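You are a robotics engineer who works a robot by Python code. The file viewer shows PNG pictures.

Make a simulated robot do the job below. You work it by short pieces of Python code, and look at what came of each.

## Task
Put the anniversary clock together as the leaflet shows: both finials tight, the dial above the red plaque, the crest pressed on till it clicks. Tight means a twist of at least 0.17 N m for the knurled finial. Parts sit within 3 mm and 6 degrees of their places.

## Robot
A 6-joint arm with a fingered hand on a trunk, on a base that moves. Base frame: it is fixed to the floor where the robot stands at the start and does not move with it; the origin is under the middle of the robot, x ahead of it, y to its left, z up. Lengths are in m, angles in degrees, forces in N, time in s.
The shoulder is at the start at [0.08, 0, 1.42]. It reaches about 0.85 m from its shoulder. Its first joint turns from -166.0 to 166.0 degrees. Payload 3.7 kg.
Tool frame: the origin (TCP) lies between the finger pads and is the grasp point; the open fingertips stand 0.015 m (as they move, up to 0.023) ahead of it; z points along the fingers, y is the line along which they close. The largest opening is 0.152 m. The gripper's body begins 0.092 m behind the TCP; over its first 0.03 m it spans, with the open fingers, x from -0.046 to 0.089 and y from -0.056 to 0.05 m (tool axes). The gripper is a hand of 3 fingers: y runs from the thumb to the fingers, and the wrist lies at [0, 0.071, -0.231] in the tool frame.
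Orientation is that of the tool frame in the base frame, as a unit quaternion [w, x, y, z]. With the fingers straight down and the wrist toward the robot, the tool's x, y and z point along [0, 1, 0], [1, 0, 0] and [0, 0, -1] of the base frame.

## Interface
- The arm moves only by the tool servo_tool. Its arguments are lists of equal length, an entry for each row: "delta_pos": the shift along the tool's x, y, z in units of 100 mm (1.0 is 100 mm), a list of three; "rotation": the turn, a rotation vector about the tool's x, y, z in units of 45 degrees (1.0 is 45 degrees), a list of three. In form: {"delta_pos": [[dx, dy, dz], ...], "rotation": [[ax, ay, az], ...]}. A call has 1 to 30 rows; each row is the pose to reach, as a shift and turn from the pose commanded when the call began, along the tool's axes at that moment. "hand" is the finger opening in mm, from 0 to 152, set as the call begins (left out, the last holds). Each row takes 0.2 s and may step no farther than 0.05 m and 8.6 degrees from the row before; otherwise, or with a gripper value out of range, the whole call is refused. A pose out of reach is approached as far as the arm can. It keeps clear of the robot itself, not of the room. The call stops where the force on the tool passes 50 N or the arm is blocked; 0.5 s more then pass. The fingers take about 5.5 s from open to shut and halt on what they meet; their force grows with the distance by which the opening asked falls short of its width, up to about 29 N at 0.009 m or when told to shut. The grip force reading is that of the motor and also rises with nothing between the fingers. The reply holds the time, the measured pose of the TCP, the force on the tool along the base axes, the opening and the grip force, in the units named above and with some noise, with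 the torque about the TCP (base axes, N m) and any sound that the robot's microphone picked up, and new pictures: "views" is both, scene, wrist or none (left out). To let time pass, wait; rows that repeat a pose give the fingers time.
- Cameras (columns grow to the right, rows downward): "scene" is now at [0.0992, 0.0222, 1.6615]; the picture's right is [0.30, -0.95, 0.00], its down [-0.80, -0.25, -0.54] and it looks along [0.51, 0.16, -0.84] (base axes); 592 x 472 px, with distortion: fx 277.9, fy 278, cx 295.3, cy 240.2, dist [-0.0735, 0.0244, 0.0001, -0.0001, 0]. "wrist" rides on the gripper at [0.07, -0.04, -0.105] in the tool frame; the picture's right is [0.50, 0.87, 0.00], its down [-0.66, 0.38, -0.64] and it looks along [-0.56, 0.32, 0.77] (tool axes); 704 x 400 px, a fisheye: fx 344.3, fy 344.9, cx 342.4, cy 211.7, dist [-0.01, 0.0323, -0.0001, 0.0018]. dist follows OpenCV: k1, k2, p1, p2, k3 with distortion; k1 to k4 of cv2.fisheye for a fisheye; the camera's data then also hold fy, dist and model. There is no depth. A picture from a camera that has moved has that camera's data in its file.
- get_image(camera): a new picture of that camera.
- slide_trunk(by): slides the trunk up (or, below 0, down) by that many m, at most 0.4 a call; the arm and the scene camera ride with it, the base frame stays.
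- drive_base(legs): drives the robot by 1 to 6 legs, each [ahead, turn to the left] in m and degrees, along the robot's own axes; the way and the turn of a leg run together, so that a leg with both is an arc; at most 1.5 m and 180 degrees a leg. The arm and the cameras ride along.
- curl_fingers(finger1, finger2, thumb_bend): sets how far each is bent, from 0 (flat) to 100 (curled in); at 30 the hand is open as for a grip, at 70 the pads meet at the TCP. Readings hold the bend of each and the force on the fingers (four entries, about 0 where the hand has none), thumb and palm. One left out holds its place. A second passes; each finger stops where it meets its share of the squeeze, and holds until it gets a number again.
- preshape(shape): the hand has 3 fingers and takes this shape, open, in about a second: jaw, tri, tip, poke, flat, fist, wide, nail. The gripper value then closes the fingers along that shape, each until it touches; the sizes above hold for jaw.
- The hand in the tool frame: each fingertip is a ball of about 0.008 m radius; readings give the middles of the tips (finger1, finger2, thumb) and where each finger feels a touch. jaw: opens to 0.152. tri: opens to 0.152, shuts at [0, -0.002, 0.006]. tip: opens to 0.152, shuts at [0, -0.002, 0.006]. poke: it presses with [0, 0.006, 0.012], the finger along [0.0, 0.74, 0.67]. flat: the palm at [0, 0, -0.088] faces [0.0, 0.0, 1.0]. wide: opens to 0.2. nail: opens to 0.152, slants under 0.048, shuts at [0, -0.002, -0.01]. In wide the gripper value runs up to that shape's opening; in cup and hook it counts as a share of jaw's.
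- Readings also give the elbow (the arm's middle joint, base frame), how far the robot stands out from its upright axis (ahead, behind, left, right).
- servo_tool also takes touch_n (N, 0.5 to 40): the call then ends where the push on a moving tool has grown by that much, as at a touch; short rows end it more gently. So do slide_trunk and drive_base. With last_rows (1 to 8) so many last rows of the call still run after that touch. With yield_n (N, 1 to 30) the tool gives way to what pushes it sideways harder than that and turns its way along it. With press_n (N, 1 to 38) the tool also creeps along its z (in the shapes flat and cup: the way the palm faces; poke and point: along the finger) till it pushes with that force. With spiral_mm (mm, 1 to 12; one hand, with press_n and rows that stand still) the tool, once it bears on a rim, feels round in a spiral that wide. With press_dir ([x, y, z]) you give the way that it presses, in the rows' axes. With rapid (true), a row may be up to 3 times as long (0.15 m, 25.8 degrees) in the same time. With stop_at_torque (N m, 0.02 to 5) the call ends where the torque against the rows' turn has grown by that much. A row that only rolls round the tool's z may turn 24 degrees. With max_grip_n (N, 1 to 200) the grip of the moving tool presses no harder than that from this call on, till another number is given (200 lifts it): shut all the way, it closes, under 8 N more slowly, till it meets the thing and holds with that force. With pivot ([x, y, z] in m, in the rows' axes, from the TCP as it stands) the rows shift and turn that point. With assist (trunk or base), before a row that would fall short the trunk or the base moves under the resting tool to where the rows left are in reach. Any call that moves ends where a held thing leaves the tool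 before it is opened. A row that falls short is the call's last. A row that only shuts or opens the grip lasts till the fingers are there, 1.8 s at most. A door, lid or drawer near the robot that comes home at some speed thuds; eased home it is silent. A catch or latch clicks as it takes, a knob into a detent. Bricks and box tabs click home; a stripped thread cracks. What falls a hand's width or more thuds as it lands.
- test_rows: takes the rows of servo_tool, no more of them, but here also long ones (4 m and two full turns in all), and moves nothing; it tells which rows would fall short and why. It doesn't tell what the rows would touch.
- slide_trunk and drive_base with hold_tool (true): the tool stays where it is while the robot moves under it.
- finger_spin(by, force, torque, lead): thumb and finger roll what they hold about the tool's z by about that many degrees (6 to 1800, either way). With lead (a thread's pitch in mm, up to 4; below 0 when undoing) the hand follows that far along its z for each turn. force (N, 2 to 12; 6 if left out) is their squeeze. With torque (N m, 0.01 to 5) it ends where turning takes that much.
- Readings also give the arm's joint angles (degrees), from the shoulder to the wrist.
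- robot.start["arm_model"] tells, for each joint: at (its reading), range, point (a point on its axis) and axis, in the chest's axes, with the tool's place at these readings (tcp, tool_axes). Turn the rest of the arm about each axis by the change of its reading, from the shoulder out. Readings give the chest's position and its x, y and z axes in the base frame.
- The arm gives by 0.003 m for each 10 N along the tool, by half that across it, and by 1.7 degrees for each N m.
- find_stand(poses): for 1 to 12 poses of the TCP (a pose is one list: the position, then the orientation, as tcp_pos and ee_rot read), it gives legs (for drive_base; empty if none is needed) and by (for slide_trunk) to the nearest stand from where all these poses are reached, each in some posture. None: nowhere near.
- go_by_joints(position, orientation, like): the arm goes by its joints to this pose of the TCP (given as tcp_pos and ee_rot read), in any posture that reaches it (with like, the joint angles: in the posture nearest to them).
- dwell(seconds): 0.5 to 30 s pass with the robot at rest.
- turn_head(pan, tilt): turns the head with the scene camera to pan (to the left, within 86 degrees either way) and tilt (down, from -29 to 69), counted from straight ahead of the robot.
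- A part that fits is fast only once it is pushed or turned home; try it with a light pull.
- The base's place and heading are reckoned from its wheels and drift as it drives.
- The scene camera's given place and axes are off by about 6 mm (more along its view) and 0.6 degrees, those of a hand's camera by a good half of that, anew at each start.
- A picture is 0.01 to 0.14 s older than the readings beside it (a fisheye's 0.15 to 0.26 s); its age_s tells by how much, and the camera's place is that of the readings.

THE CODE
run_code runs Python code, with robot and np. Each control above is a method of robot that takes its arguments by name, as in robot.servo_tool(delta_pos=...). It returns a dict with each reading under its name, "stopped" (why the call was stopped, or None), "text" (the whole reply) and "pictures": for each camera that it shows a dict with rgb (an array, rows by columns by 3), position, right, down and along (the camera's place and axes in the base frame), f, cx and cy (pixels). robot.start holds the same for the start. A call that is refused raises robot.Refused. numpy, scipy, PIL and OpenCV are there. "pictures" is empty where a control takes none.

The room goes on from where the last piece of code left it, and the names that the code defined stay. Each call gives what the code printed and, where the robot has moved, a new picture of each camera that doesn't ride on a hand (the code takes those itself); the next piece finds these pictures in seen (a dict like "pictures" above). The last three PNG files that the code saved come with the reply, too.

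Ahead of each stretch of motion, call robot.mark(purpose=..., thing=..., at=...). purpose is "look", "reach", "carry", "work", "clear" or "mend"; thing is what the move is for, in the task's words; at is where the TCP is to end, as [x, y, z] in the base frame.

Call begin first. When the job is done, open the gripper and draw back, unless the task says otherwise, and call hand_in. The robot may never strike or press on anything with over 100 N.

Request:
begin()

```text
The code runs in /workdir/runs/start0.
time_s: 0.0
tcp_pos: [-0.0124, 0.5747, 1.0814]
ee_rot: [-0.001, 0.707, 0.707, 0.0]
contact_force: [0.4, 1.2, 0.0]
torque: [-0.03, 0.02, 0.01]
gripper_width: 0.1518
gripper_force: 0.2
shape: jaw
bend: [30.0, 30.0, 30.0]
finger forces: [0.0, 0.0, 0.0, 0.0, 0.0, 0.1]
fingertips: [[0.0738, 0.0422, 0.0061], [-0.0729, 0.042, 0.005], [0.0, -0.084, 0.0063]]
joint angles: [-92.3, 60.2, 0.0, 44.3, 40.6, -99.6, 101.1]
elbow: [0.067, 0.3143, 1.2797]
trunk travel left (down, up): [-0.78, 0.06]
robot x, y, heading: [-0.0033, 0.0009, -0.0]
stands out: [0.268, 0.268, 0.671, 0.304]
chest position: [-0.0016, 0.0007, 1.4195]
chest axes: [[1.0, 0.0, 0.0], [0.0, 1.0, -0.0002], [0.0, 0.0002, 1.0]]
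head pan, tilt: [17.5, 57.5]
at 0 s; pictures: scene
```

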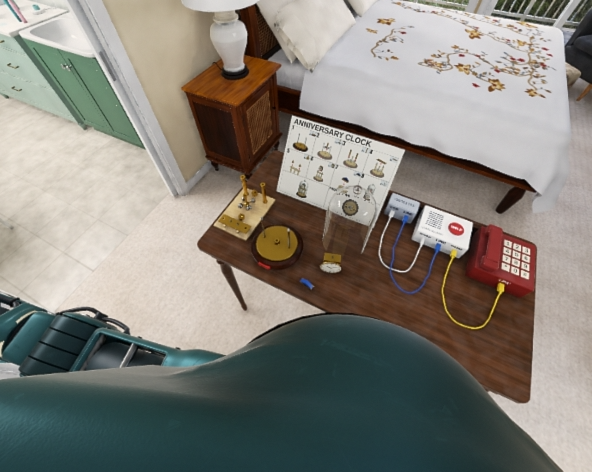

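```python
from PIL import Image
import cv2, json
s=robot.start
for k,v in s.items():
    if k not in('pictures','text'): print(k,v)
p=s['pictures']['scene']
print({k:v for k,v in p.items() if k!='rgb'})
def crop(rgb,box,sc,name):
    im=Image.fromarray(rgb).crop(box)
    im=im.resize((int(im.width*sc),int(im.height*sc)),Image.LANCZOS); im.save(name)
crop(p['rgb'],(190,100,420,310),5,'a.png')
w=robot.get_image(camera='wrist')
print(w.keys())
print(w['text'])
Image.fromarray(w['pictures']['wrist']['rgb']).save('w.png')
```

```text
stopped None
time_s 0.0
tcp_pos [-0.0124, 0.5747, 1.0814]
ee_rot [-0.001, 0.707, 0.707, 0.0]
contact_force [0.4, 1.2, 0.0]
torque [-0.03, 0.02, 0.01]
gripper_width 0.1518
gripper_force 0.2
shape jaw
bend [30.0, 30.0, 30.0]
finger forces [0.0, 0.0, 0.0, 0.0, 0.0, 0.1]
fingertips [[0.0738, 0.0422, 0.0061], [-0.0729, 0.042, 0.005], [0.0, -0.084, 0.0063]]
joint angles [-92.3, 60.2, 0.0, 44.3, 40.6, -99.6, 101.1]
elbow [0.067, 0.3143, 1.2797]
trunk travel left (down, up) [-0.78, 0.06]
robot x, y, heading [-0.0033, 0.0009, -0.0]
stands out [0.268, 0.268, 0.671, 0.304]
chest position [-0.0016, 0.0007, 1.4195]
chest axes [[1.0, 0.0, 0.0], [0.0, 1.0, -0.0002], [0.0, 0.0002, 1.0]]
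head pan, tilt [17.5, 57.5]
arm_model {'at': [-92.26, 60.21, 0.0, 44.29, 40.63, -99.63, 101.12], 'range': [[-164.0, 164.0], [-66.0, 124.0], [0.0, 0.0], [2.0, 147.0], [-164.0, 164.0], [-115.0, 55.0], [-172.0, 172.0]], 'point': [[0.08, -0.0003, 0.0983], [0.08, -0.0003, 0.0001], [0.0765, 0.0885, -0.0508], [0.0677, 0.3131, -0.139], [0.0641, 0.4029, -0.152], [0.0573, 0.575, -0.1074], [0.0123, 0.575, -0.161]], 'axis': [[0.0, 0.0002, -1.0], [0.9992, 0.0395, 0.0], [0.0, 0.0, 0.0], [0.9992, 0.0395, 0.0], [-0.0382, 0.9673, 0.2506], [0.7519, 0.193, -0.6304], [-0.6425, 0.0002, -0.7663]], 'slides': [False, False, False, False, False, False, False], 'tcp': [-0.0133, 0.5751, -0.338], 'tool_axes': [[-0.0001, 1.0, 0.0003], [1.0, 0.0001, 0.0004], [0.0004, 0.0003, -1.0]]}
{'position': array([0.0992, 0.0222, 1.6615]), 'right': array([ 3.005e-01, -9.538e-01,  2.000e-04]), 'down': array([-0.804 , -0.2534, -0.5379]), 'along': array([ 0.5131,  0.1615, -0.843 ]), 'f': 277.9, 'cx': 295.3, 'cy': 240.2, 'fy': 278.0, 'dist': array([-0.0735,  0.0244,  0.0001, -0.0001,  0.    ]), 'model': 'radial', 'age_s': 0.024}
dict_keys(['stopped', 'text', 'taken', 'pictures'])
taken
at 0 s; pictures: a.png, w.png
```

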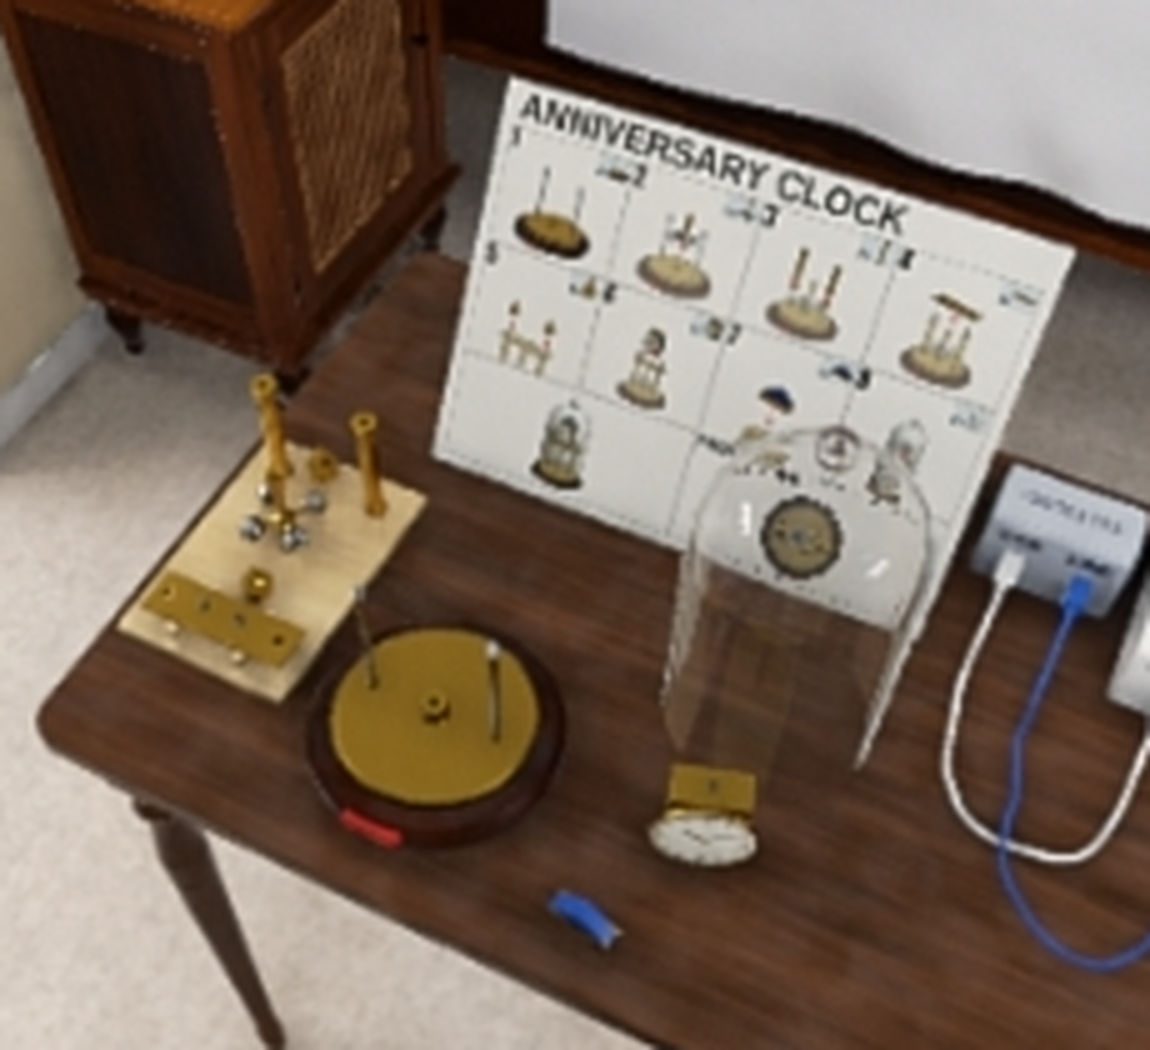

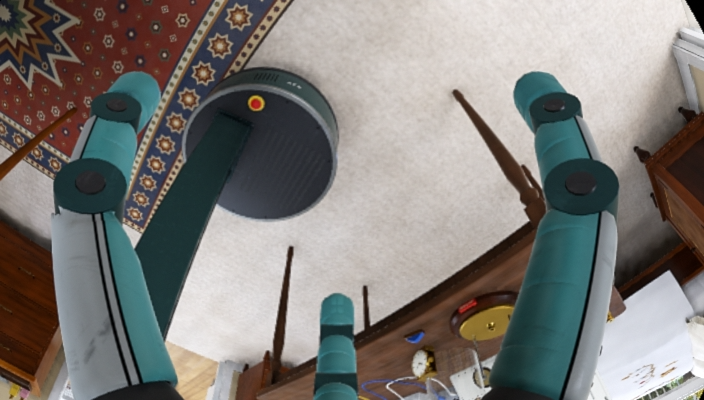

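```python
from scipy.spatial.transform import Rotation as Rot
np.set_printoptions(precision=4,suppress=True)
def camR(p): return np.array([p['right'],p['down'],p['along']]).T
def Kof(p): return np.array([[p['f'],0,p['cx']],[0,p.get('fy',p['f']),p['cy']],[0,0,1.]])
def ray(p,uv):
    pts=np.array(uv,float).reshape(-1,1,2)
    if p['model']=='radial':
        n=cv2.undistortPointsIter(pts,Kof(p),np.array(p['dist'],float),None,None,(3,50,1e-9))
    else:
        n=cv2.fisheye.undistortPoints(pts,Kof(p),np.array(p['dist'],float))
    n=n.reshape(-1,2); d=np.c_[n,np.ones(len(n))]@camR(p).T
    d/=np.linalg.norm(d,axis=1)[:,None]
    return d[0] if np.ndim(uv)==1 else d
def proj(p,X):
    X=np.array(X,float); c=(X.reshape(-1,3)-p['position'])@camR(p)
    if p['model']=='radial':
        uv,_=cv2.projectPoints(c.reshape(-1,1,3),np.zeros(3),np.zeros(3),Kof(p),np.array(p['dist'],float))
    else:
        uv,_=cv2.fisheye.projectPoints(c.reshape(-1,1,3),np.zeros(3),np.zeros(3),Kof(p),np.array(p['dist'],float))
    uv=uv.reshape(-1,2)
    return uv[0] if X.ndim==1 else uv
def onz(p,uv,z):
    d=ray(p,uv); o=np.array(p['position'])
    if d.ndim==1: return o+d*(z-o[2])/d[2]
    return o+d*((z-o[2])/d[:,2])[:,None]
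def tri(obs):
    A=np.zeros((3,3));b=np.zeros(3)
    for p,uv in obs:
        d=ray(p,uv);M=np.eye(3)-np.outer(d,d);A+=M;b+=M@p['position']
    X=np.linalg.solve(A,b)
    return X,[np.round(proj(p,X)-np.array(uv),1) for p,uv in obs]
def snap(cam,n=6):
    ps=[robot.get_image(camera=cam)['pictures'][cam] for i in range(n)]
    q=dict(ps[-1]); q['rgb']=np.clip(np.mean([x['rgb'].astype(float) for x in ps],0)+.5,0,255).astype(np.uint8)
    for k in('position','right','down','along'): q[k]=np.mean([x[k] for x in ps],0)
    return q
from PIL import ImageDraw
def show(p,box=None,sc=3,name='a.png',pts=None,grid=20,gam=1.0):
    rgb=p['rgb']
    if gam!=1: rgb=(255*(rgb/255.)**gam).astype(np.uint8)
    if box is None: box=(0,0,rgb.shape[1],rgb.shape[0])
    box=[int(b) for b in box]
    im=Image.fromarray(rgb).crop(box); im=im.resize((int(im.width*sc),int(im.height*sc)),Image.BICUBIC)
    d=ImageDraw.Draw(im)
    f=lambda u,v:((u-box[0]+.5)*sc,(v-box[1]+.5)*sc)
    if grid:
        for u in range(-(-box[0]//grid)*grid,box[2],grid):
            x,_=f(u,0); d.line([x,0,x,8],fill=(0,255,0)); d.text((x+2,8),str(u),fill=(0,255,0))
        for v in range(-(-box[1]//grid)*grid,box[3],grid):
            _,y=f(0,v); d.line([0,y,8,y],fill=(0,255,0)); d.text((10,y-4),str(v),fill=(0,255,0))
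    if pts is not None:
        for u,v in np.array(pts).reshape(-1,2):
            x,y=f(u,v); d.ellipse([x-1.5,y-1.5,x+1.5,y+1.5],fill=(255,0,255))
    im.save(name)
S0=snap('scene',10); W0=snap('wrist',6)
print({k:v for k,v in W0.items() if k!='rgb'})
show(S0,(270,110,410,230),8,'a.png')
show(W0,(380,260,560,400),6,'w.png')
print(tri([(S0,(264.2,265.5)),(W0,(467,305))]))
print(tri([(S0,(307,283.5)),(W0,(415,338))]))
```

```text
{'position': array([-0.0545,  0.6443,  1.187 ]), 'right': array([0.8656, 0.5007, 0.0011]), 'down': array([ 0.3825, -0.6627,  0.6438]), 'along': array([ 0.3231, -0.5568, -0.7652]), 'f': 344.3, 'cx': 342.4, 'cy': 211.7, 'fy': 344.9, 'dist': array([-0.01  ,  0.0323, -0.0001,  0.0018]), 'model': 'fisheye', 'age_s': 0.196}
(array([0.4916, 0.2587, 0.785 ]), [array([0.5, 1.9]), array([3. , 0.9])])
(array([0.4718, 0.0966, 0.7867]), [array([0.3, 1.6]), array([2.1, 0.6])])
at 0 s; pictures: a.png, w.png
```

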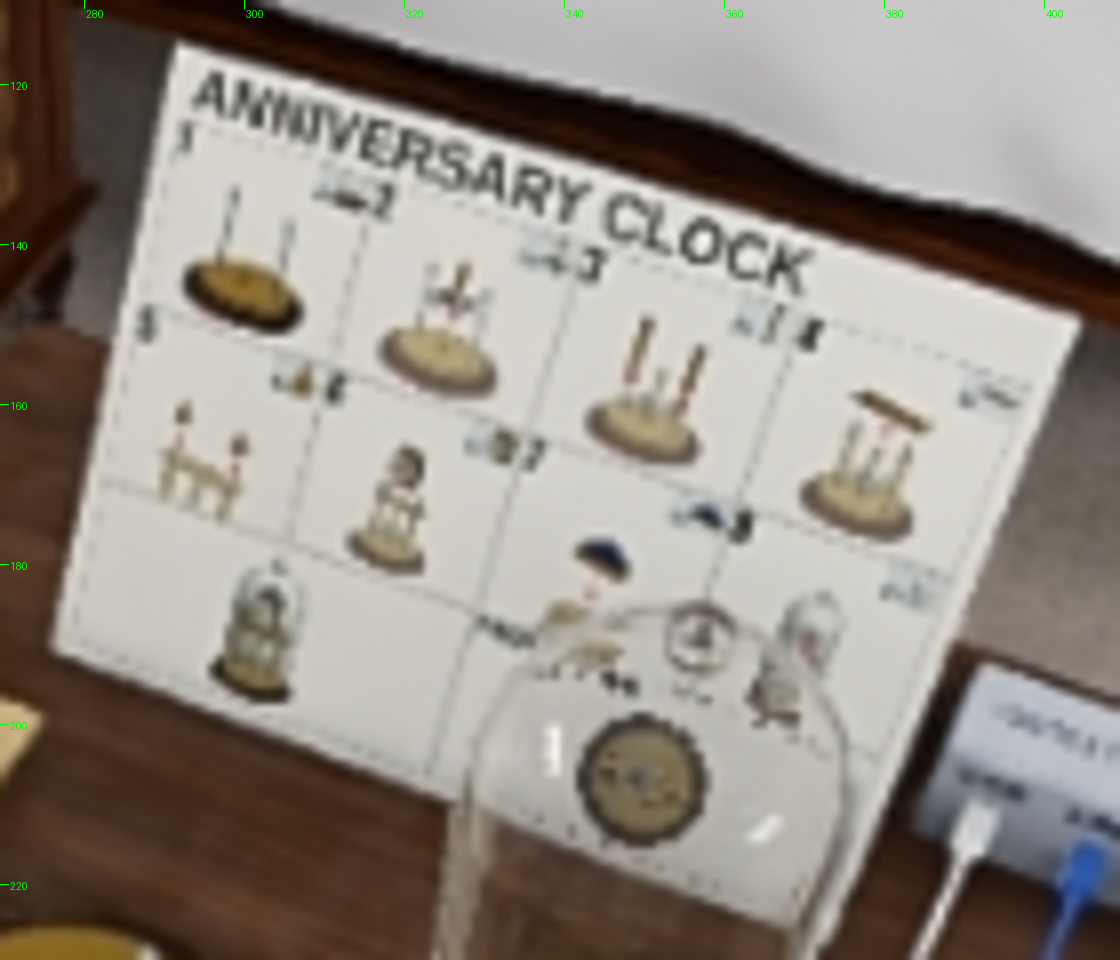

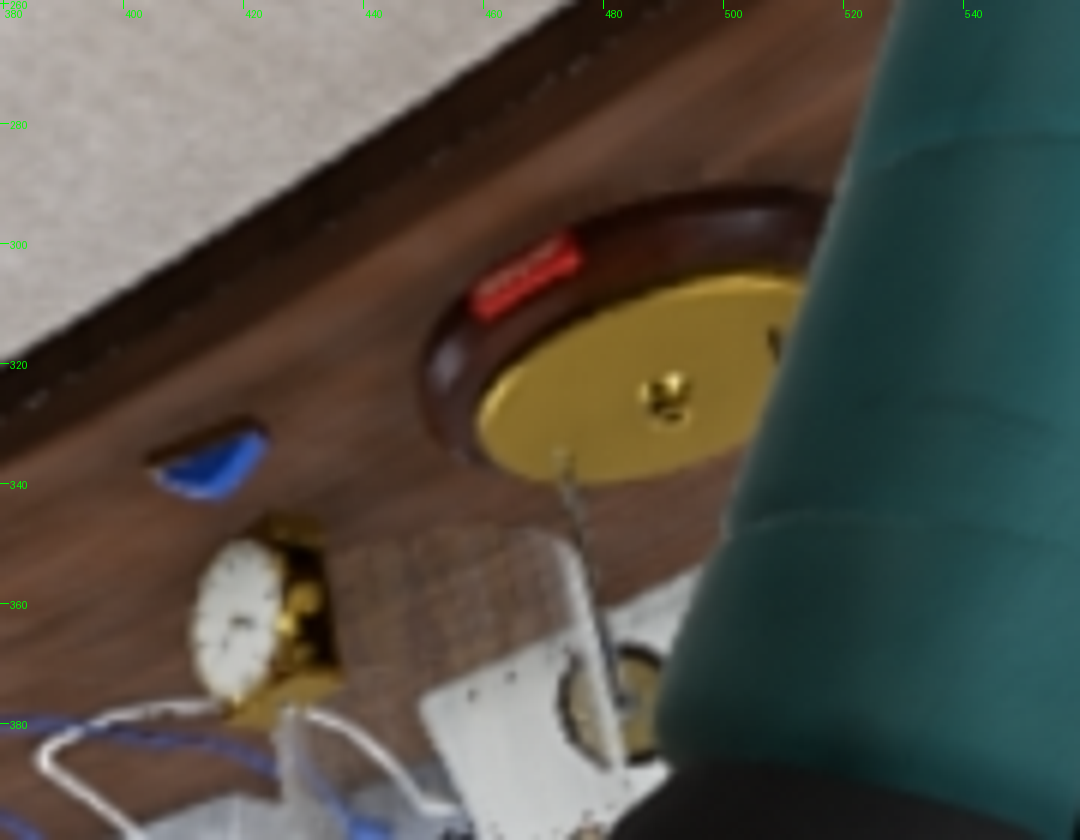

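```python
for n,uv,z in [('base',(276.7,241.5),.79),('tFL',(197,243),.765),('tFR',(528,403),.765),('tBL',(274,150),.765),('tBR',(537,243),.765),('tray1',(213.6,225),.775),('tray2',(246,239.5),.775),('tray3',(275,199),.775),('tray4',(244,187.5),.775),('crest',(307,283.5),.785),('mov',(332,257.5),.83),('dome',(343,238),.765),('leafBL',(276,191),.765),('leafBR',(372,227),.765)]:
    print(n,onz(S0,uv,z))
AM=s['arm_model']
J0=np.array(AM['at']);JP=np.array(AM['point']);JA=np.array(AM['axis']);JR=np.array(AM['range'])
T0=np.array(AM['tcp']);R0=np.array(AM['tool_axes']).T
IDX=[0,1,3,4,5,6]
def fk(q,allp=False):
    R=np.eye(3);t=np.zeros(3);P=[]
    for i in IDX:
        P.append(R@JP[i]+t)
        r=Rot.from_rotvec(JA[i]/np.linalg.norm(JA[i])*np.radians(q[i]-J0[i])).as_matrix()
        t=t+R@(JP[i]-r@JP[i]);R=R@r
    if allp: return np.array(P)
    return R@T0+t,R@R0
from scipy.optimize import least_squares
def ik(pos,R,q0,chest,head=0):
    Rz=Rot.from_euler('z',head,degrees=True).as_matrix()
    pos=Rz.T@(np.array(pos)-chest);R=Rz.T@R
    def f(x):
        q=np.zeros(7);q[IDX]=x;p_,R_=fk(q)
        return np.r_[(p_-pos),0.2*Rot.from_matrix(R_.T@R).as_rotvec()]
    x0=np.clip(np.array(q0)[IDX],JR[IDX,0]+.01,JR[IDX,1]-.01)
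    r=least_squares(f,x0,bounds=(JR[IDX,0],JR[IDX,1]),x_scale=50)
    q=np.zeros(7);q[IDX]=r.x
    return q,np.linalg.norm(r.fun)
RD=np.array([[0,1,0],[1,0,0],[0,0,-1.]]).T
def Rdown(yaw): # yaw = heading of tool y (thumb->fingers) in base
    return Rot.from_euler('z',yaw,degrees=True).as_matrix()@RD
print(fk(J0,True))
print(fk(np.zeros(7),True),fk(np.zeros(7)))
show(S0,(200,165,380,300),6,'a.png',gam=0.8)
```

```text
base [0.6034 0.2533 0.79  ]
tFL [0.5194 0.5498 0.765 ]
tFR [ 0.3142 -0.6172  0.765 ]
tBL [1.111  0.4497 0.765 ]
tBR [ 0.9215 -0.7272  0.765 ]
tray1 [0.6097 0.521  0.775 ]
tray2 [0.5855 0.3716 0.775 ]
tray3 [0.8084 0.3346 0.775 ]
tray4 [0.8301 0.4852 0.775 ]
crest [0.4777 0.0995 0.785 ]
mov [0.5761 0.0407 0.83  ]
dome [0.7097 0.0216 0.765 ]
leafBL [0.8605 0.3494 0.765 ]
leafBR [ 0.7957 -0.0778  0.765 ]
[[ 0.08   -0.0003  0.0983]
 [ 0.08   -0.0003  0.0001]
 [ 0.0677  0.3131 -0.139 ]
 [ 0.0641  0.4029 -0.152 ]
 [ 0.0573  0.575  -0.1074]
 [ 0.0123  0.575  -0.161 ]]
[[ 0.08   -0.0003  0.0983]
 [ 0.08   -0.0003  0.0001]
 [ 0.115  -0.0003 -0.3412]
 [ 0.0799 -0.0002 -0.425 ]
 [ 0.0799 -0.0002 -0.6029]
 [ 0.0799 -0.0001 -0.6729]] (array([ 0.174 , -0.    , -0.8249]), array([[-0.0002,  0.766 ,  0.6428],
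       [ 1.    ,  0.0001,  0.0002],
       [ 0.0001,  0.6428, -0.766 ]]))
at 0 s; pictures: a.png
```

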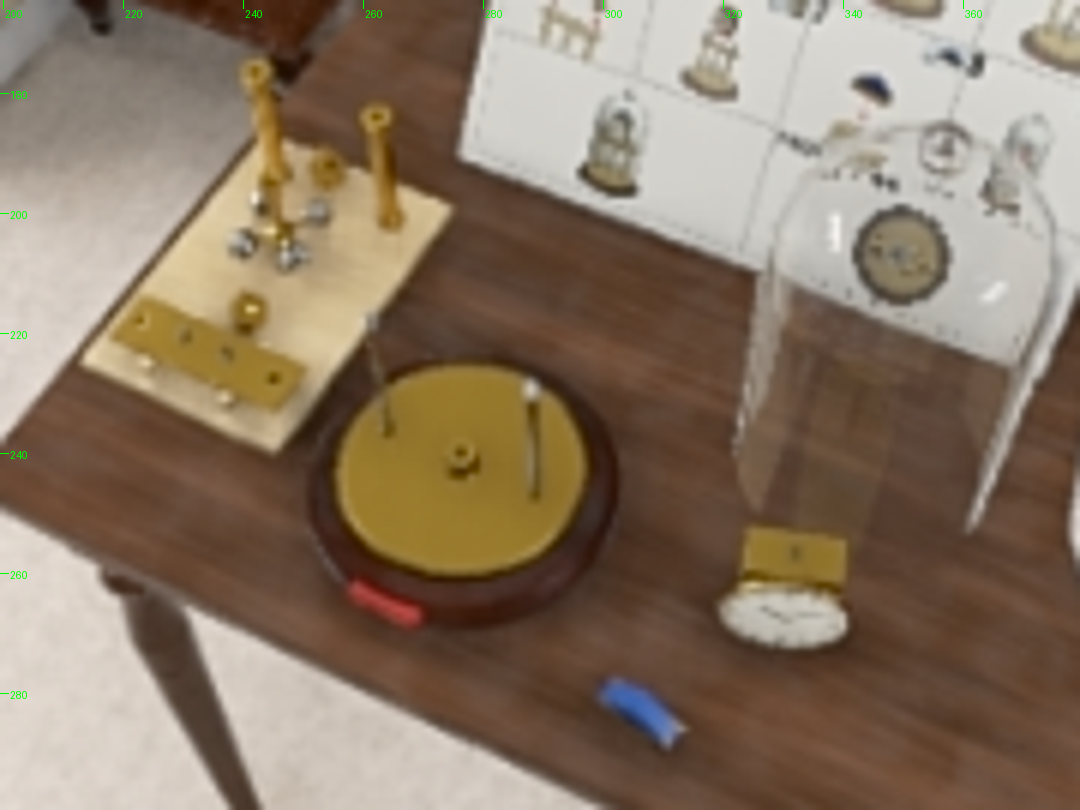

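```python
import time
t=time.time()
seeds=[[0,30,0,60,0,-40,0],[0,30,0,60,40,-90,100],[0,30,0,60,-40,-90,-100]]
def best_ik(pos,R,chest,head=0,seeds=seeds):
    out=[]
    for q0 in seeds:
        q,e=ik(pos,R,q0,np.array(chest),head)
        if e<1e-3: return q,np.min(np.minimum(q-JR[:,0],JR[:,1]-q)[IDX])
    return None,-1
for yaw in (180,135,90,45):
    print('yaw',yaw)
    for dz in (-.1,-.2,-.3,-.4,-.5,-.6):
        row=[]
        for r in (.25,.3,.35,.4,.5,.55,.6,.65):
            q,m=best_ik([.08+r,0,dz],Rdown(yaw),[0,0,0])
            row.append('%4d'%m)
        print(dz,' '.join(row))
print(best_ik([.48,0,-.4],Rdown(180),[0,0,0]),time.time()-t)
print(onz(S0,(178,196),0),onz(S0,(243,308),0),onz(W0,(456,91),0),onz(W0,(290,247),0))
```

```text
yaw 180
-0.1   -1   -1   -1   -1   -1   -1   -1   -1
-0.2   -1   -1   -1   -1   -1   -1   -1   -1
-0.3   -1   -1   -1   -1   -1   -1   -1   -1
-0.4   -1   -1   -1   -1   -1   -1   -1   -1
-0.5   -1   -1   -1   -1   -1   -1   -1   -1
-0.6   -1   -1   -1   -1   -1   -1   -1   -1
yaw 135
-0.1   -1   -1   -1   -1   -1   -1   10   -1
-0.2   -1   -1   -1   -1   -1    5   15   25
-0.3   -1   -1   -1   -1    8   16   25   17
-0.4    3    6    8   12   22   29   39   -1
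-0.5   19   25   27   30   39   46   -1   -1
-0.6   40   44   45   48   43   -1   -1   -1
yaw 90
-0.1   -1   -1   -1   -1   -1   -1   -1   -1
-0.2   -1   -1   -1   -1   -1   -1    8   -1
-0.3   -1   -1   -1   -1   -1    0   11   -1
-0.4   -1   -1   -1   -1    3   12   -1   -1
-0.5   -1   -1    2    5   18   -1   -1   -1
-0.6   13   15   18   22   -1   -1   -1   -1
yaw 45
-0.1   -1   -1   -1   -1   -1   -1   -1   -1
-0.2   -1   -1   -1   -1   -1   -1   -1   -1
-0.3   -1   -1   -1   -1   -1    0   -1   -1
-0.4   -1   -1   -1   -1   -1   -1   -1   -1
-0.5   -1   -1   -1   -1   -1   -1   -1   -1
-0.6   -1   -1   -1    7   -1   -1   -1   -1
(None, -1) 10.21814751625061
[ 1.2287  1.364  -0.    ] [0.5401 0.4993 0.    ] [0.5192 0.4966 0.    ] [ 0.3353 -0.5492  0.    ]
at 0 s; pictures: none, as the robot has not moved
```

```python
def height(p,foot,top,z):
    F=onz(p,foot,z);d=ray(p,top);o=p['position']
    t=np.dot(F[:2]-o[:2],d[:2])/np.dot(d[:2],d[:2]);return F,o+t*d
print('rodL',height(S0,(263.7,235.8),(261.3,217.3),.79))
print('rodR',height(S0,(288.5,246.5),(287.8,229),.79))
print('pilL',height(S0,(244.7,192.5),(242,176.3),.775))
print('pilR',height(S0,(264.3,200.7),(262,183.8),.775))
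print('dome',height(S0,(342,241),(356.7,189.3),.765))
print(onz(W0,(75,108),0),onz(W0,(50,265),0), onz(W0,(0,190),0))
for dz in (-.15,-.25,-.35,-.42,-.5,-.6):
    row=[]
    for r in (.27,.33,.4,.45,.5,.55,.6):
        ok=[];q=np.array([0,30,0,80,30,-80,140.])
        for yaw in range(-175,-55,10):
            q1,e=ik([.08+r,0,dz],Rdown(yaw),q,np.zeros(3))
            if e<5e-4: ok.append(yaw);q=q1
        row.append('%4d..%4d'%(min(ok),max(ok)) if ok else '    --    ')
    print(dz,' | '.join(row))
```

```text
rodL (array([0.6126, 0.3084, 0.79  ]), array([0.6139, 0.3061, 0.9039]))
rodR (array([0.596 , 0.2047, 0.79  ]), array([0.596 , 0.2047, 0.9022]))
pilL (array([0.8042, 0.4707, 0.775 ]), array([0.806 , 0.4679, 0.8693]))
pilR (array([0.7863, 0.3741, 0.775 ]), array([0.7864, 0.3739, 0.8748]))
dome (array([0.6951, 0.0224, 0.765 ]), array([0.6951, 0.0191, 1.0526]))
[-0.8725 -0.2925  0.    ] [-1.1331 -1.712   0.    ] [-1.4743 -1.1261  0.    ]
-0.15     --     |     --     |     --     |     --     |     --     | -165..-125 | -165.. -95
-0.25     --     |     --     |     --     |     --     | -165..-125 | -165..-105 | -165.. -95
-0.35     --     | -165..-145 | -165..-125 | -165..-115 | -165..-105 | -165.. -75 | -165..-105
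-0.42 -165..-125 | -165..-115 | -165..-105 | -165.. -95 | -165.. -85 | -165.. -75 | -165..-115
-0.5 -165.. -95 | -165.. -95 | -165.. -85 | -165.. -75 | -165.. -65 | -165..-105 | -175..-145
-0.6 -175.. -65 | -175.. -65 | -175.. -65 | -175.. -75 | -175..-115 | -175..-165 |     --
at 0 s; pictures: none, as the robot has not moved
```

```python
def brief(r,keys=('stopped','time_s','tcp_pos','ee_rot','contact_force','torque','gripper_width','gripper_force','joint angles','chest position')):
    print('; '.join(f'{k}: {r.get(k)}' for k in keys))
robot.mark(purpose='reach',thing='clock parts on the table',at=[-0.217,0.61,1.08])
r=robot.drive_base(legs=[[0,47],[0.31,0]])
print(r['text'])
robot.mark(purpose='look',thing='leaflet and clock parts',at=r['tcp_pos'])
r=robot.turn_head(pan=-47,tilt=55)
brief(r)
S1=snap('scene',10)
show(S1,None,2,'a.png',grid=50)
```

```text
time_s: 4.7
tcp_pos: [-0.2246, 0.6046, 1.0814]
ee_rot: [0.0, 0.37, 0.929, 0.0]
contact_force: [0.0, 0.0, -0.5]
torque: [-0.04, 0.0, 0.0]
gripper_width: 0.1518
gripper_force: 0.1
shape: jaw
bend: [30.0, 30.0, 30.0]
finger forces: [0.0, 0.0, 0.0, 0.0, 0.0, 0.1]
fingertips: [[0.0738, 0.0422, 0.0061], [-0.0729, 0.042, 0.005], [0.0, -0.084, 0.0063]]
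joint angles: [-92.3, 60.2, 0.0, 44.2, 40.6, -99.6, 101.1]
elbow: [0.0223, 0.4813, 1.2796]
trunk travel left (down, up): [-0.78, 0.06]
robot x, y, heading: [0.2044, 0.2189, 46.8]
stands out: [0.268, 0.268, 0.671, 0.304]
chest position: [0.2029, 0.22, 1.4202]
chest axes: [[0.6874, 0.7263, -0.001], [-0.7263, 0.6874, -0.0003], [0.0005, 0.0009, 1.0]]
head pan, tilt: [17.5, 57.5]
stopped: None; time_s: 6.5; tcp_pos: [-0.2248, 0.6037, 1.0818]; ee_rot: [0.0, 0.37, 0.929, 0.0]; contact_force: [-0.2, 0.0, 0.0]; torque: [0.06, 0.0, -0.01]; gripper_width: 0.1518; gripper_force: 0.2; joint angles: [-92.3, 60.2, 0.0, 44.2, 40.6, -99.6, 101.1]; chest position: [0.2013, 0.2189, 1.4204]
at 6 s; pictures: scene, a.png
```

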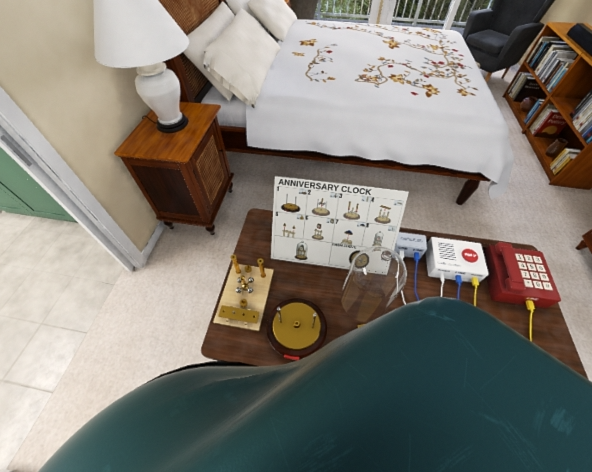

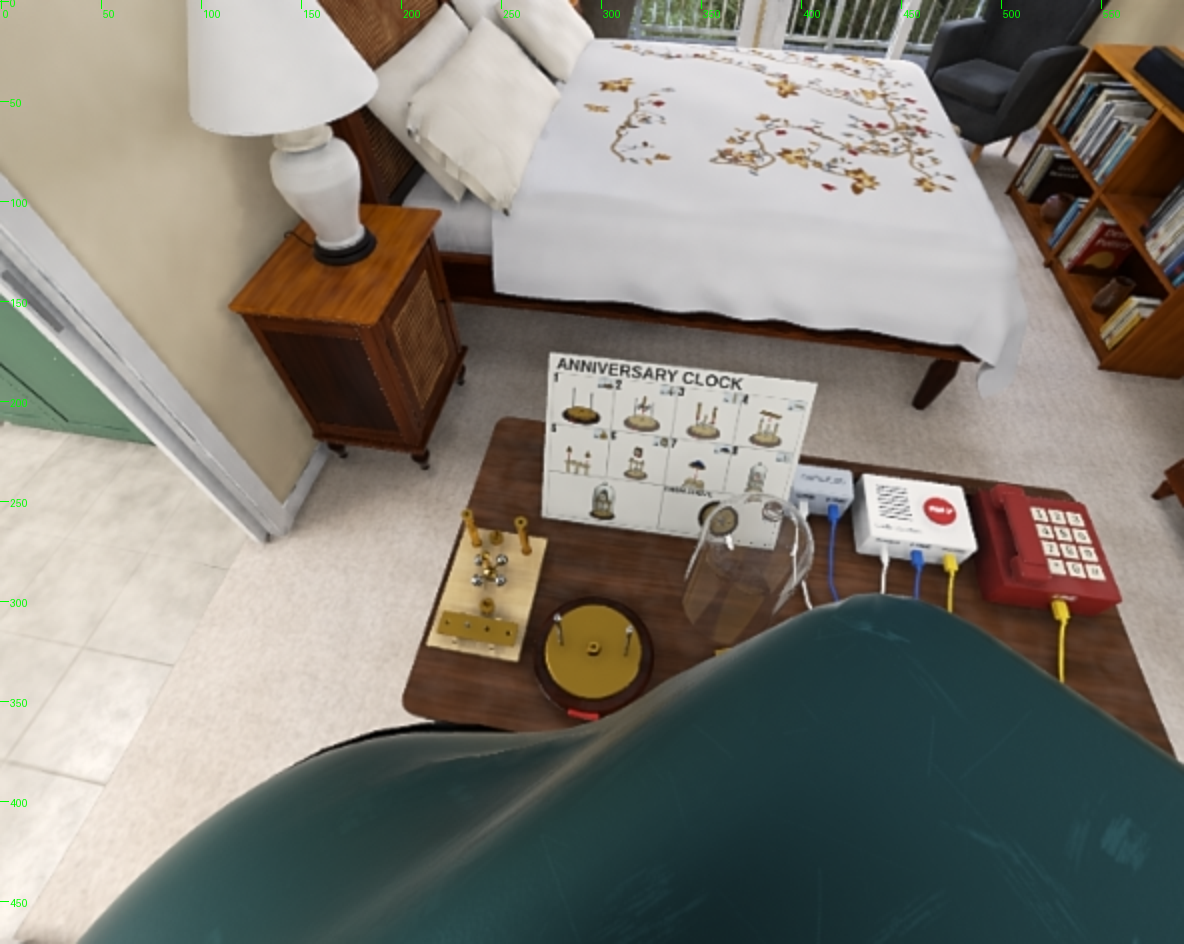

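```python
show(S1,(200,245,340,370),8,'b.png',gam=0.85)
robot.mark(purpose='reach',thing='pendulum on the tray',at=[-0.225,0.604,0.88])
r=robot.slide_trunk(by=-0.2)
brief(r)
S2=snap('scene',12)
print({k:v for k,v in S2.items() if k!='rgb'})
show(S2,(260,100,450,240),6,'a.png')
show(S2,(175,200,345,345),7,'c.png',gam=0.85)
```

```text
stopped: None; time_s: 9.4; tcp_pos: [-0.2251, 0.6057, 0.8815]; ee_rot: [0.0, 0.37, 0.929, 0.0]; contact_force: [0.0, 0.1, 0.8]; torque: [0.01, 0.01, -0.03]; gripper_width: 0.1518; gripper_force: 0.0; joint angles: [-92.3, 60.3, 0.0, 44.3, 40.6, -99.7, 101.2]; chest position: [0.2026, 0.2182, 1.2207]
{'position': array([0.2981, 0.2398, 1.4647]), 'right': array([-0.0056, -1.    ,  0.    ]), 'down': array([-0.8194,  0.0046, -0.5732]), 'along': array([ 0.5732, -0.0032, -0.8194]), 'f': 277.9, 'cx': 295.3, 'cy': 240.2, 'fy': 278.0, 'dist': array([-0.0735,  0.0244,  0.0001, -0.0001,  0.    ]), 'model': 'radial', 'age_s': 0.045}
at 9 s; pictures: scene, b.png, a.png, c.png
```

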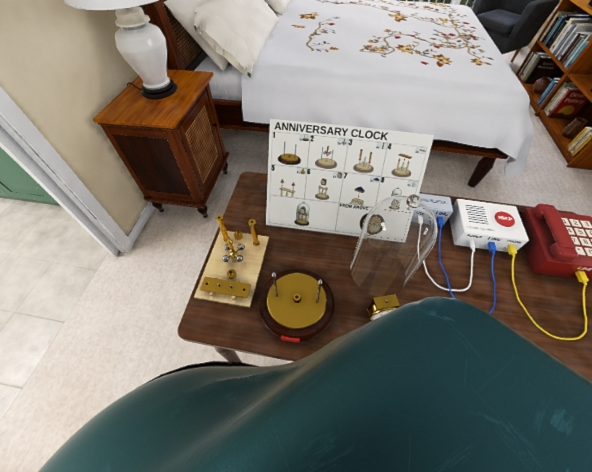

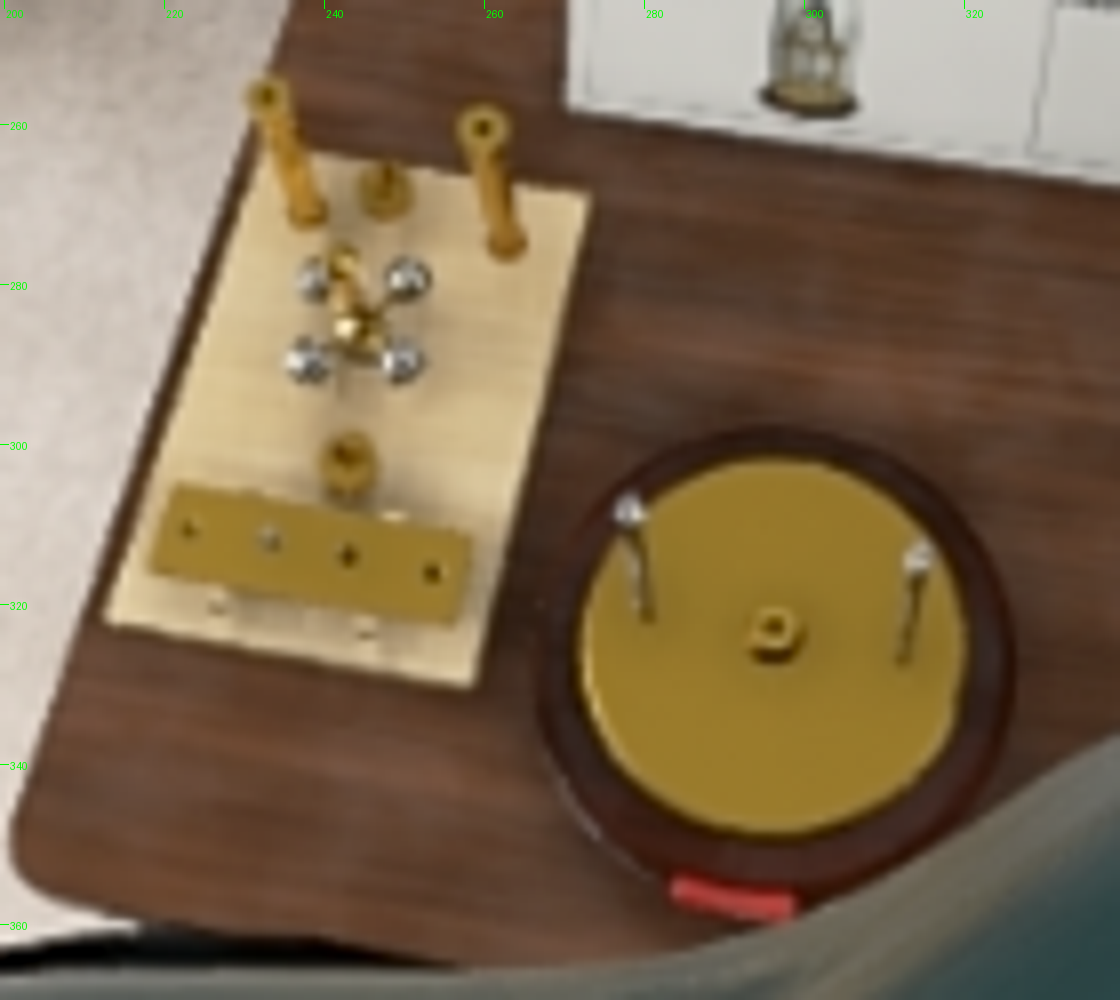

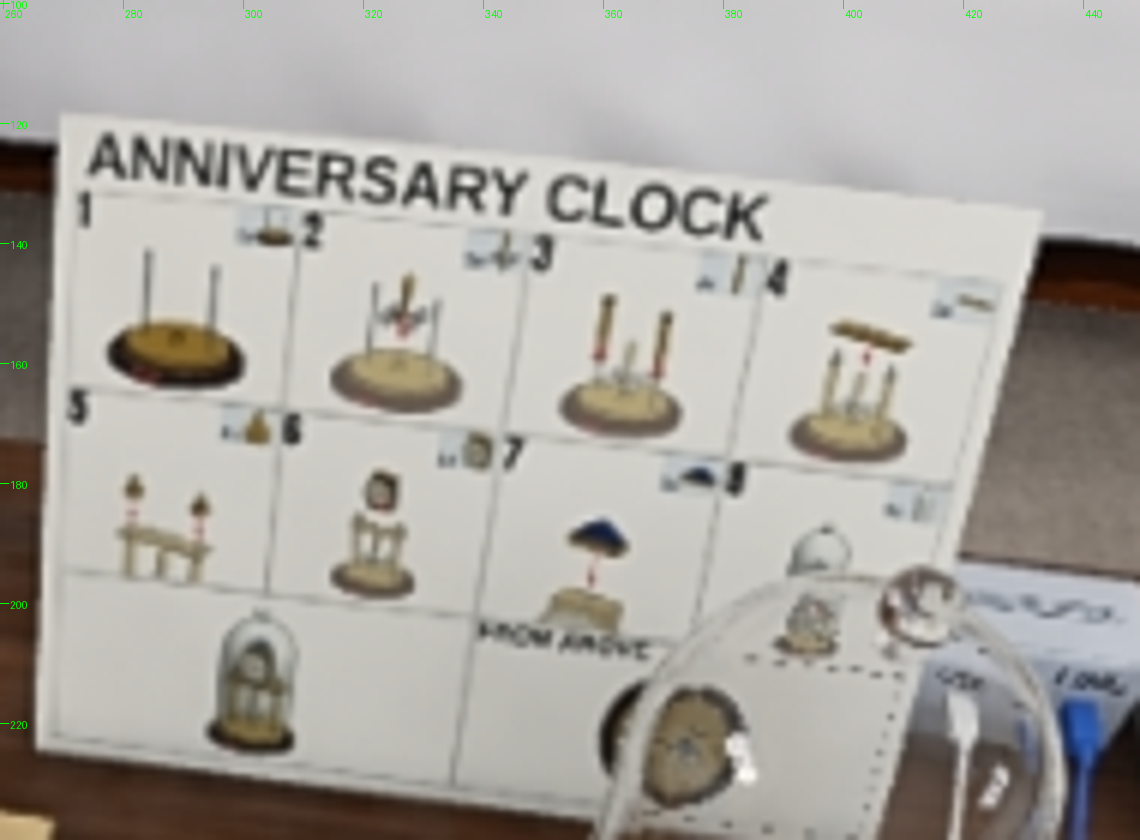

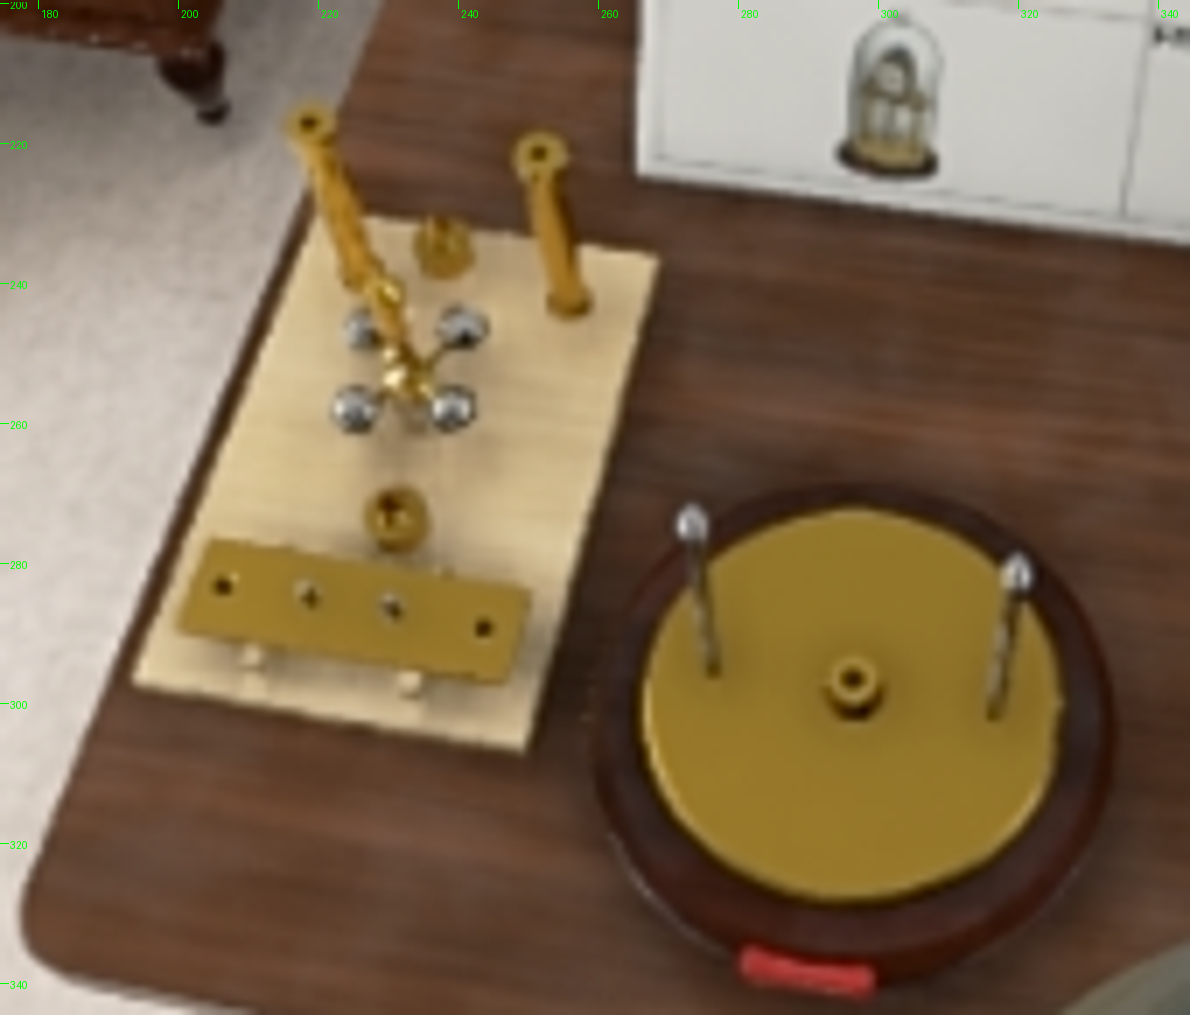

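```python
def Z(box,sc): return lambda x,y:(box[0]+x/sc-.5,box[1]+y/sc-.5)
z0=Z((200,165),6);z1=Z((200,245),8);z2=Z((175,200),7)
F={'pilL':((256,72),(267,96),(309,122)),'pilR':((375,116),(483,128),(539,153)),
'holeL':((140,320),(188,529),(223,585)),'holeR':((273,377),(432,572),(484,628)),
'sock':((461,454),(773,627),(853,679)),'rodL':((371,320),(628,510),(691,522)),'rodR':((531,389),(919,557),(1017,572)),
'rodLf':((389,432),(647,616),(713,670)),'rodRf':((535,495),(904,659),(994,714)),
'ball2':((317,211),(408,277),(463,327)),'ball3':((242,243),(307,361),(354,409)),'ball4':((290,256),(401,361),(451,408)),
'finN':((249,310),(349,462),(397,518)),'finF':((326,168),(386,190),(444,247)),
'tray1':((81,361),(103,621),(132,682)),'tray2':((277,452),(474,688),(526,751)),'tray3':((453,206),(591,195),(659,258)),
'pend':((268,192),(341,260),(382,292))}
for k,(a,b,c) in F.items():
    print(k,tri([(S1,z1(*b)),(S2,z2(*c))])[0],*tri([(S0,z0(*a)),(S1,z1(*b)),(S2,z2(*c))]))
show(S2,(340,185,450,330),7,'c.png',gam=0.85)
```

```text
pilL [0.7688 0.4396 0.9011] [0.751  0.4323 0.9273] [array([0.2, 0.6]), array([-0.1,  0.5]), array([-0.4, -1.3])]
pilR [0.7552 0.3515 0.8983] [0.7325 0.3462 0.9329] [array([0.1, 0.7]), array([-0.1,  0.6]), array([-0.3, -1.7])]
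holeL [0.6217 0.4712 0.808 ] [0.6029 0.4579 0.8527] [array([0.2, 0.4]), array([0.3, 0.6]), array([-0.7, -1.3])]
holeR [0.6041 0.3712 0.8081] [0.5852 0.3627 0.8564] [array([-0.1,  0.5]), array([0.3, 0.5]), array([-0.3, -1.4])]
sock [0.5751 0.2358 0.8273] [0.5604 0.2357 0.8687] [array([-0.3,  0.5]), array([0.1, 0.4]), array([ 0.1, -1.3])]
rodL [0.5821 0.286  0.9315] [0.5692 0.2834 0.9626] [array([-0.4,  0.7]), array([0.3, 0.3]), array([-0. , -1.6])]
rodR [0.5652 0.1862 0.9299] [0.5515 0.1889 0.9647] [array([-0.3,  0.7]), array([-0. ,  0.4]), array([ 0.2, -1.6])]
rodLf [0.582  0.285  0.8202] [0.5674 0.2824 0.8602] [array([-0.2,  0.4]), array([0. , 0.4]), array([ 0.1, -1.2])]
rodRf [0.5648 0.1859 0.8199] [0.5501 0.1887 0.8633] [array([-0.4,  0.6]), array([-0.1,  0.3]), array([ 0.4, -1.3])]
ball2 [0.726  0.3888 0.8252] [0.7016 0.3802 0.8692] [array([-0. ,  0.7]), array([0.1, 0.6]), array([-0.3, -1.6])]
ball3 [0.686  0.4263 0.8286] [0.6681 0.4174 0.8643] [array([-0.1,  0.5]), array([0.2, 0.4]), array([-0.4, -1.3])]
ball4 [0.6835 0.3872 0.8336] [0.6624 0.3798 0.8735] [array([0.3, 0.2]), array([-0.1,  0.8]), array([-0.4, -1.2])]
finN [0.6518 0.4096 0.8047] [0.6326 0.4002 0.8475] [array([-0.1,  0.5]), array([0.2, 0.5]), array([-0.3, -1.4])]
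finF [0.7765 0.4047 0.8099] [0.7508 0.396  0.852 ] [array([0.1, 0.6]), array([0. , 0.6]), array([-0.4, -1.5])]
tray1 [0.5886 0.504  0.7935] [0.5739 0.4898 0.8347] [array([-0.2,  0.5]), array([0.5, 0.3]), array([-0.6, -1.2])]
tray2 [0.5609 0.3532 0.7971] [0.5468 0.3467 0.8397] [array([-0.2,  0.3]), array([0.1, 0.5]), array([-0.1, -1.1])]
tray3 [0.7851 0.3165 0.7894] [0.7567 0.3121 0.8365] [array([-0. ,  0.7]), array([-0.1,  0.6]), array([-0.1, -1.6])]
pend [0.7054 0.407  0.8798] [0.699  0.406  0.8879] [array([ 0.8, -0.5]), array([-0.6,  0.8]), array([-0.2,  0.1])]
at 9 s; pictures: c.png
```

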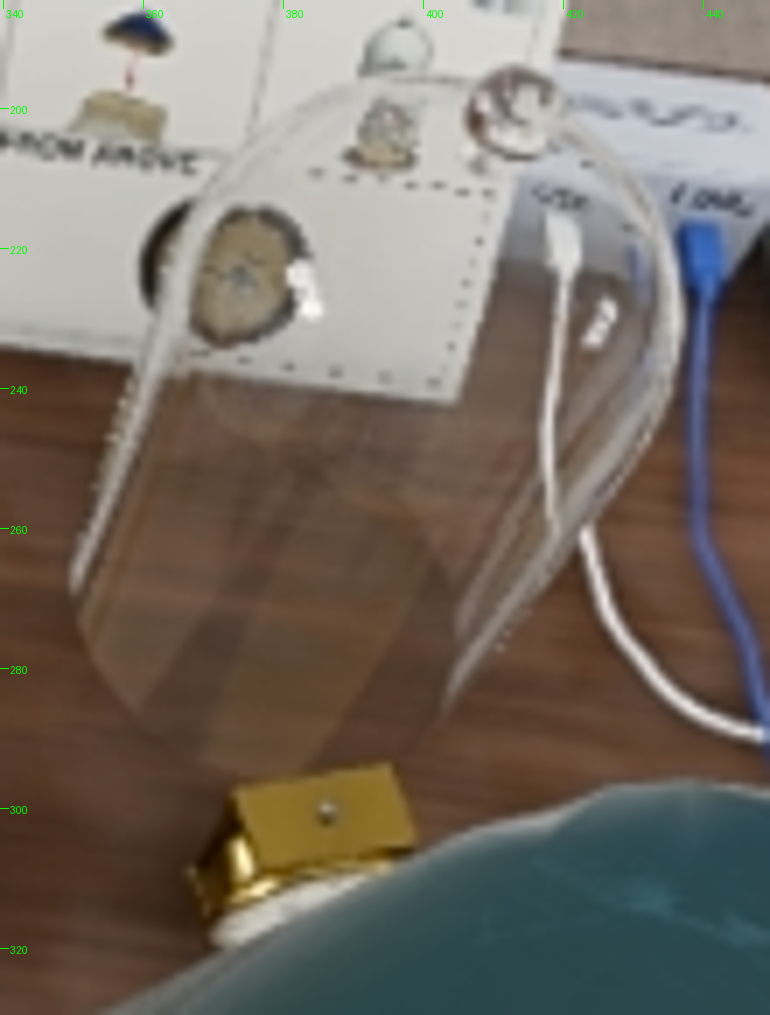

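```python
from scipy.spatial.transform import Slerp
ps=[robot.get_image(camera='wrist')['pictures']['wrist'] for i in range(5)]
for x in ps: print(x['position'],x['right'],x['along'],x['age_s'])
def q2R(q): return Rot.from_quat([q[1],q[2],q[3],q[0]]).as_matrix()
def R2q(R):
    x=Rot.from_matrix(R).as_quat();return [float(x[3]),*map(float,x[:3])]
Rm=q2R(r['ee_rot']);print(Rm.T@(ps[0]['position']-r['tcp_pos']),Rm.T@camR(ps[0]))
Rm=q2R(s['ee_rot']);print(Rm.T@(W0['position']-s['tcp_pos']),Rm.T@camR(W0))
print(R0.T@(W0['position']-T0-[0,0,1.42]),R0.T@camR(W0))
```

```text
[-0.3038  0.6211  0.9872] [ 0.2302  0.9732 -0.0017] [ 0.6263 -0.1495 -0.765 ] 0.218
[-0.3038  0.6211  0.9872] [ 0.2302  0.9732 -0.0017] [ 0.6263 -0.1495 -0.765 ] 0.218
[-0.3038  0.6211  0.9872] [ 0.2302  0.9732 -0.0017] [ 0.6263 -0.1495 -0.765 ] 0.218
[-0.3038  0.6211  0.9872] [ 0.2302  0.9732 -0.0017] [ 0.6263 -0.1495 -0.765 ] 0.218
[-0.3038  0.6211  0.9872] [ 0.2302  0.9732 -0.0017] [ 0.6263 -0.1495 -0.765 ] 0.218
[ 0.0677 -0.0429 -0.1057] [[ 0.5019 -0.6612 -0.5576]
 [ 0.865   0.3849  0.322 ]
 [ 0.0017 -0.644   0.765 ]]
[ 0.0697 -0.0422 -0.1054] [[ 0.5007 -0.6618 -0.5579]
 [ 0.8656  0.3816  0.3242]
 [-0.0016 -0.6453  0.764 ]]
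[ 0.0692 -0.0412 -0.105 ] [[ 0.5006 -0.6625 -0.5571]
 [ 0.8657  0.3827  0.3227]
 [-0.0006 -0.6438  0.7652]]
at 9 s; pictures: none, as the robot has not moved
```

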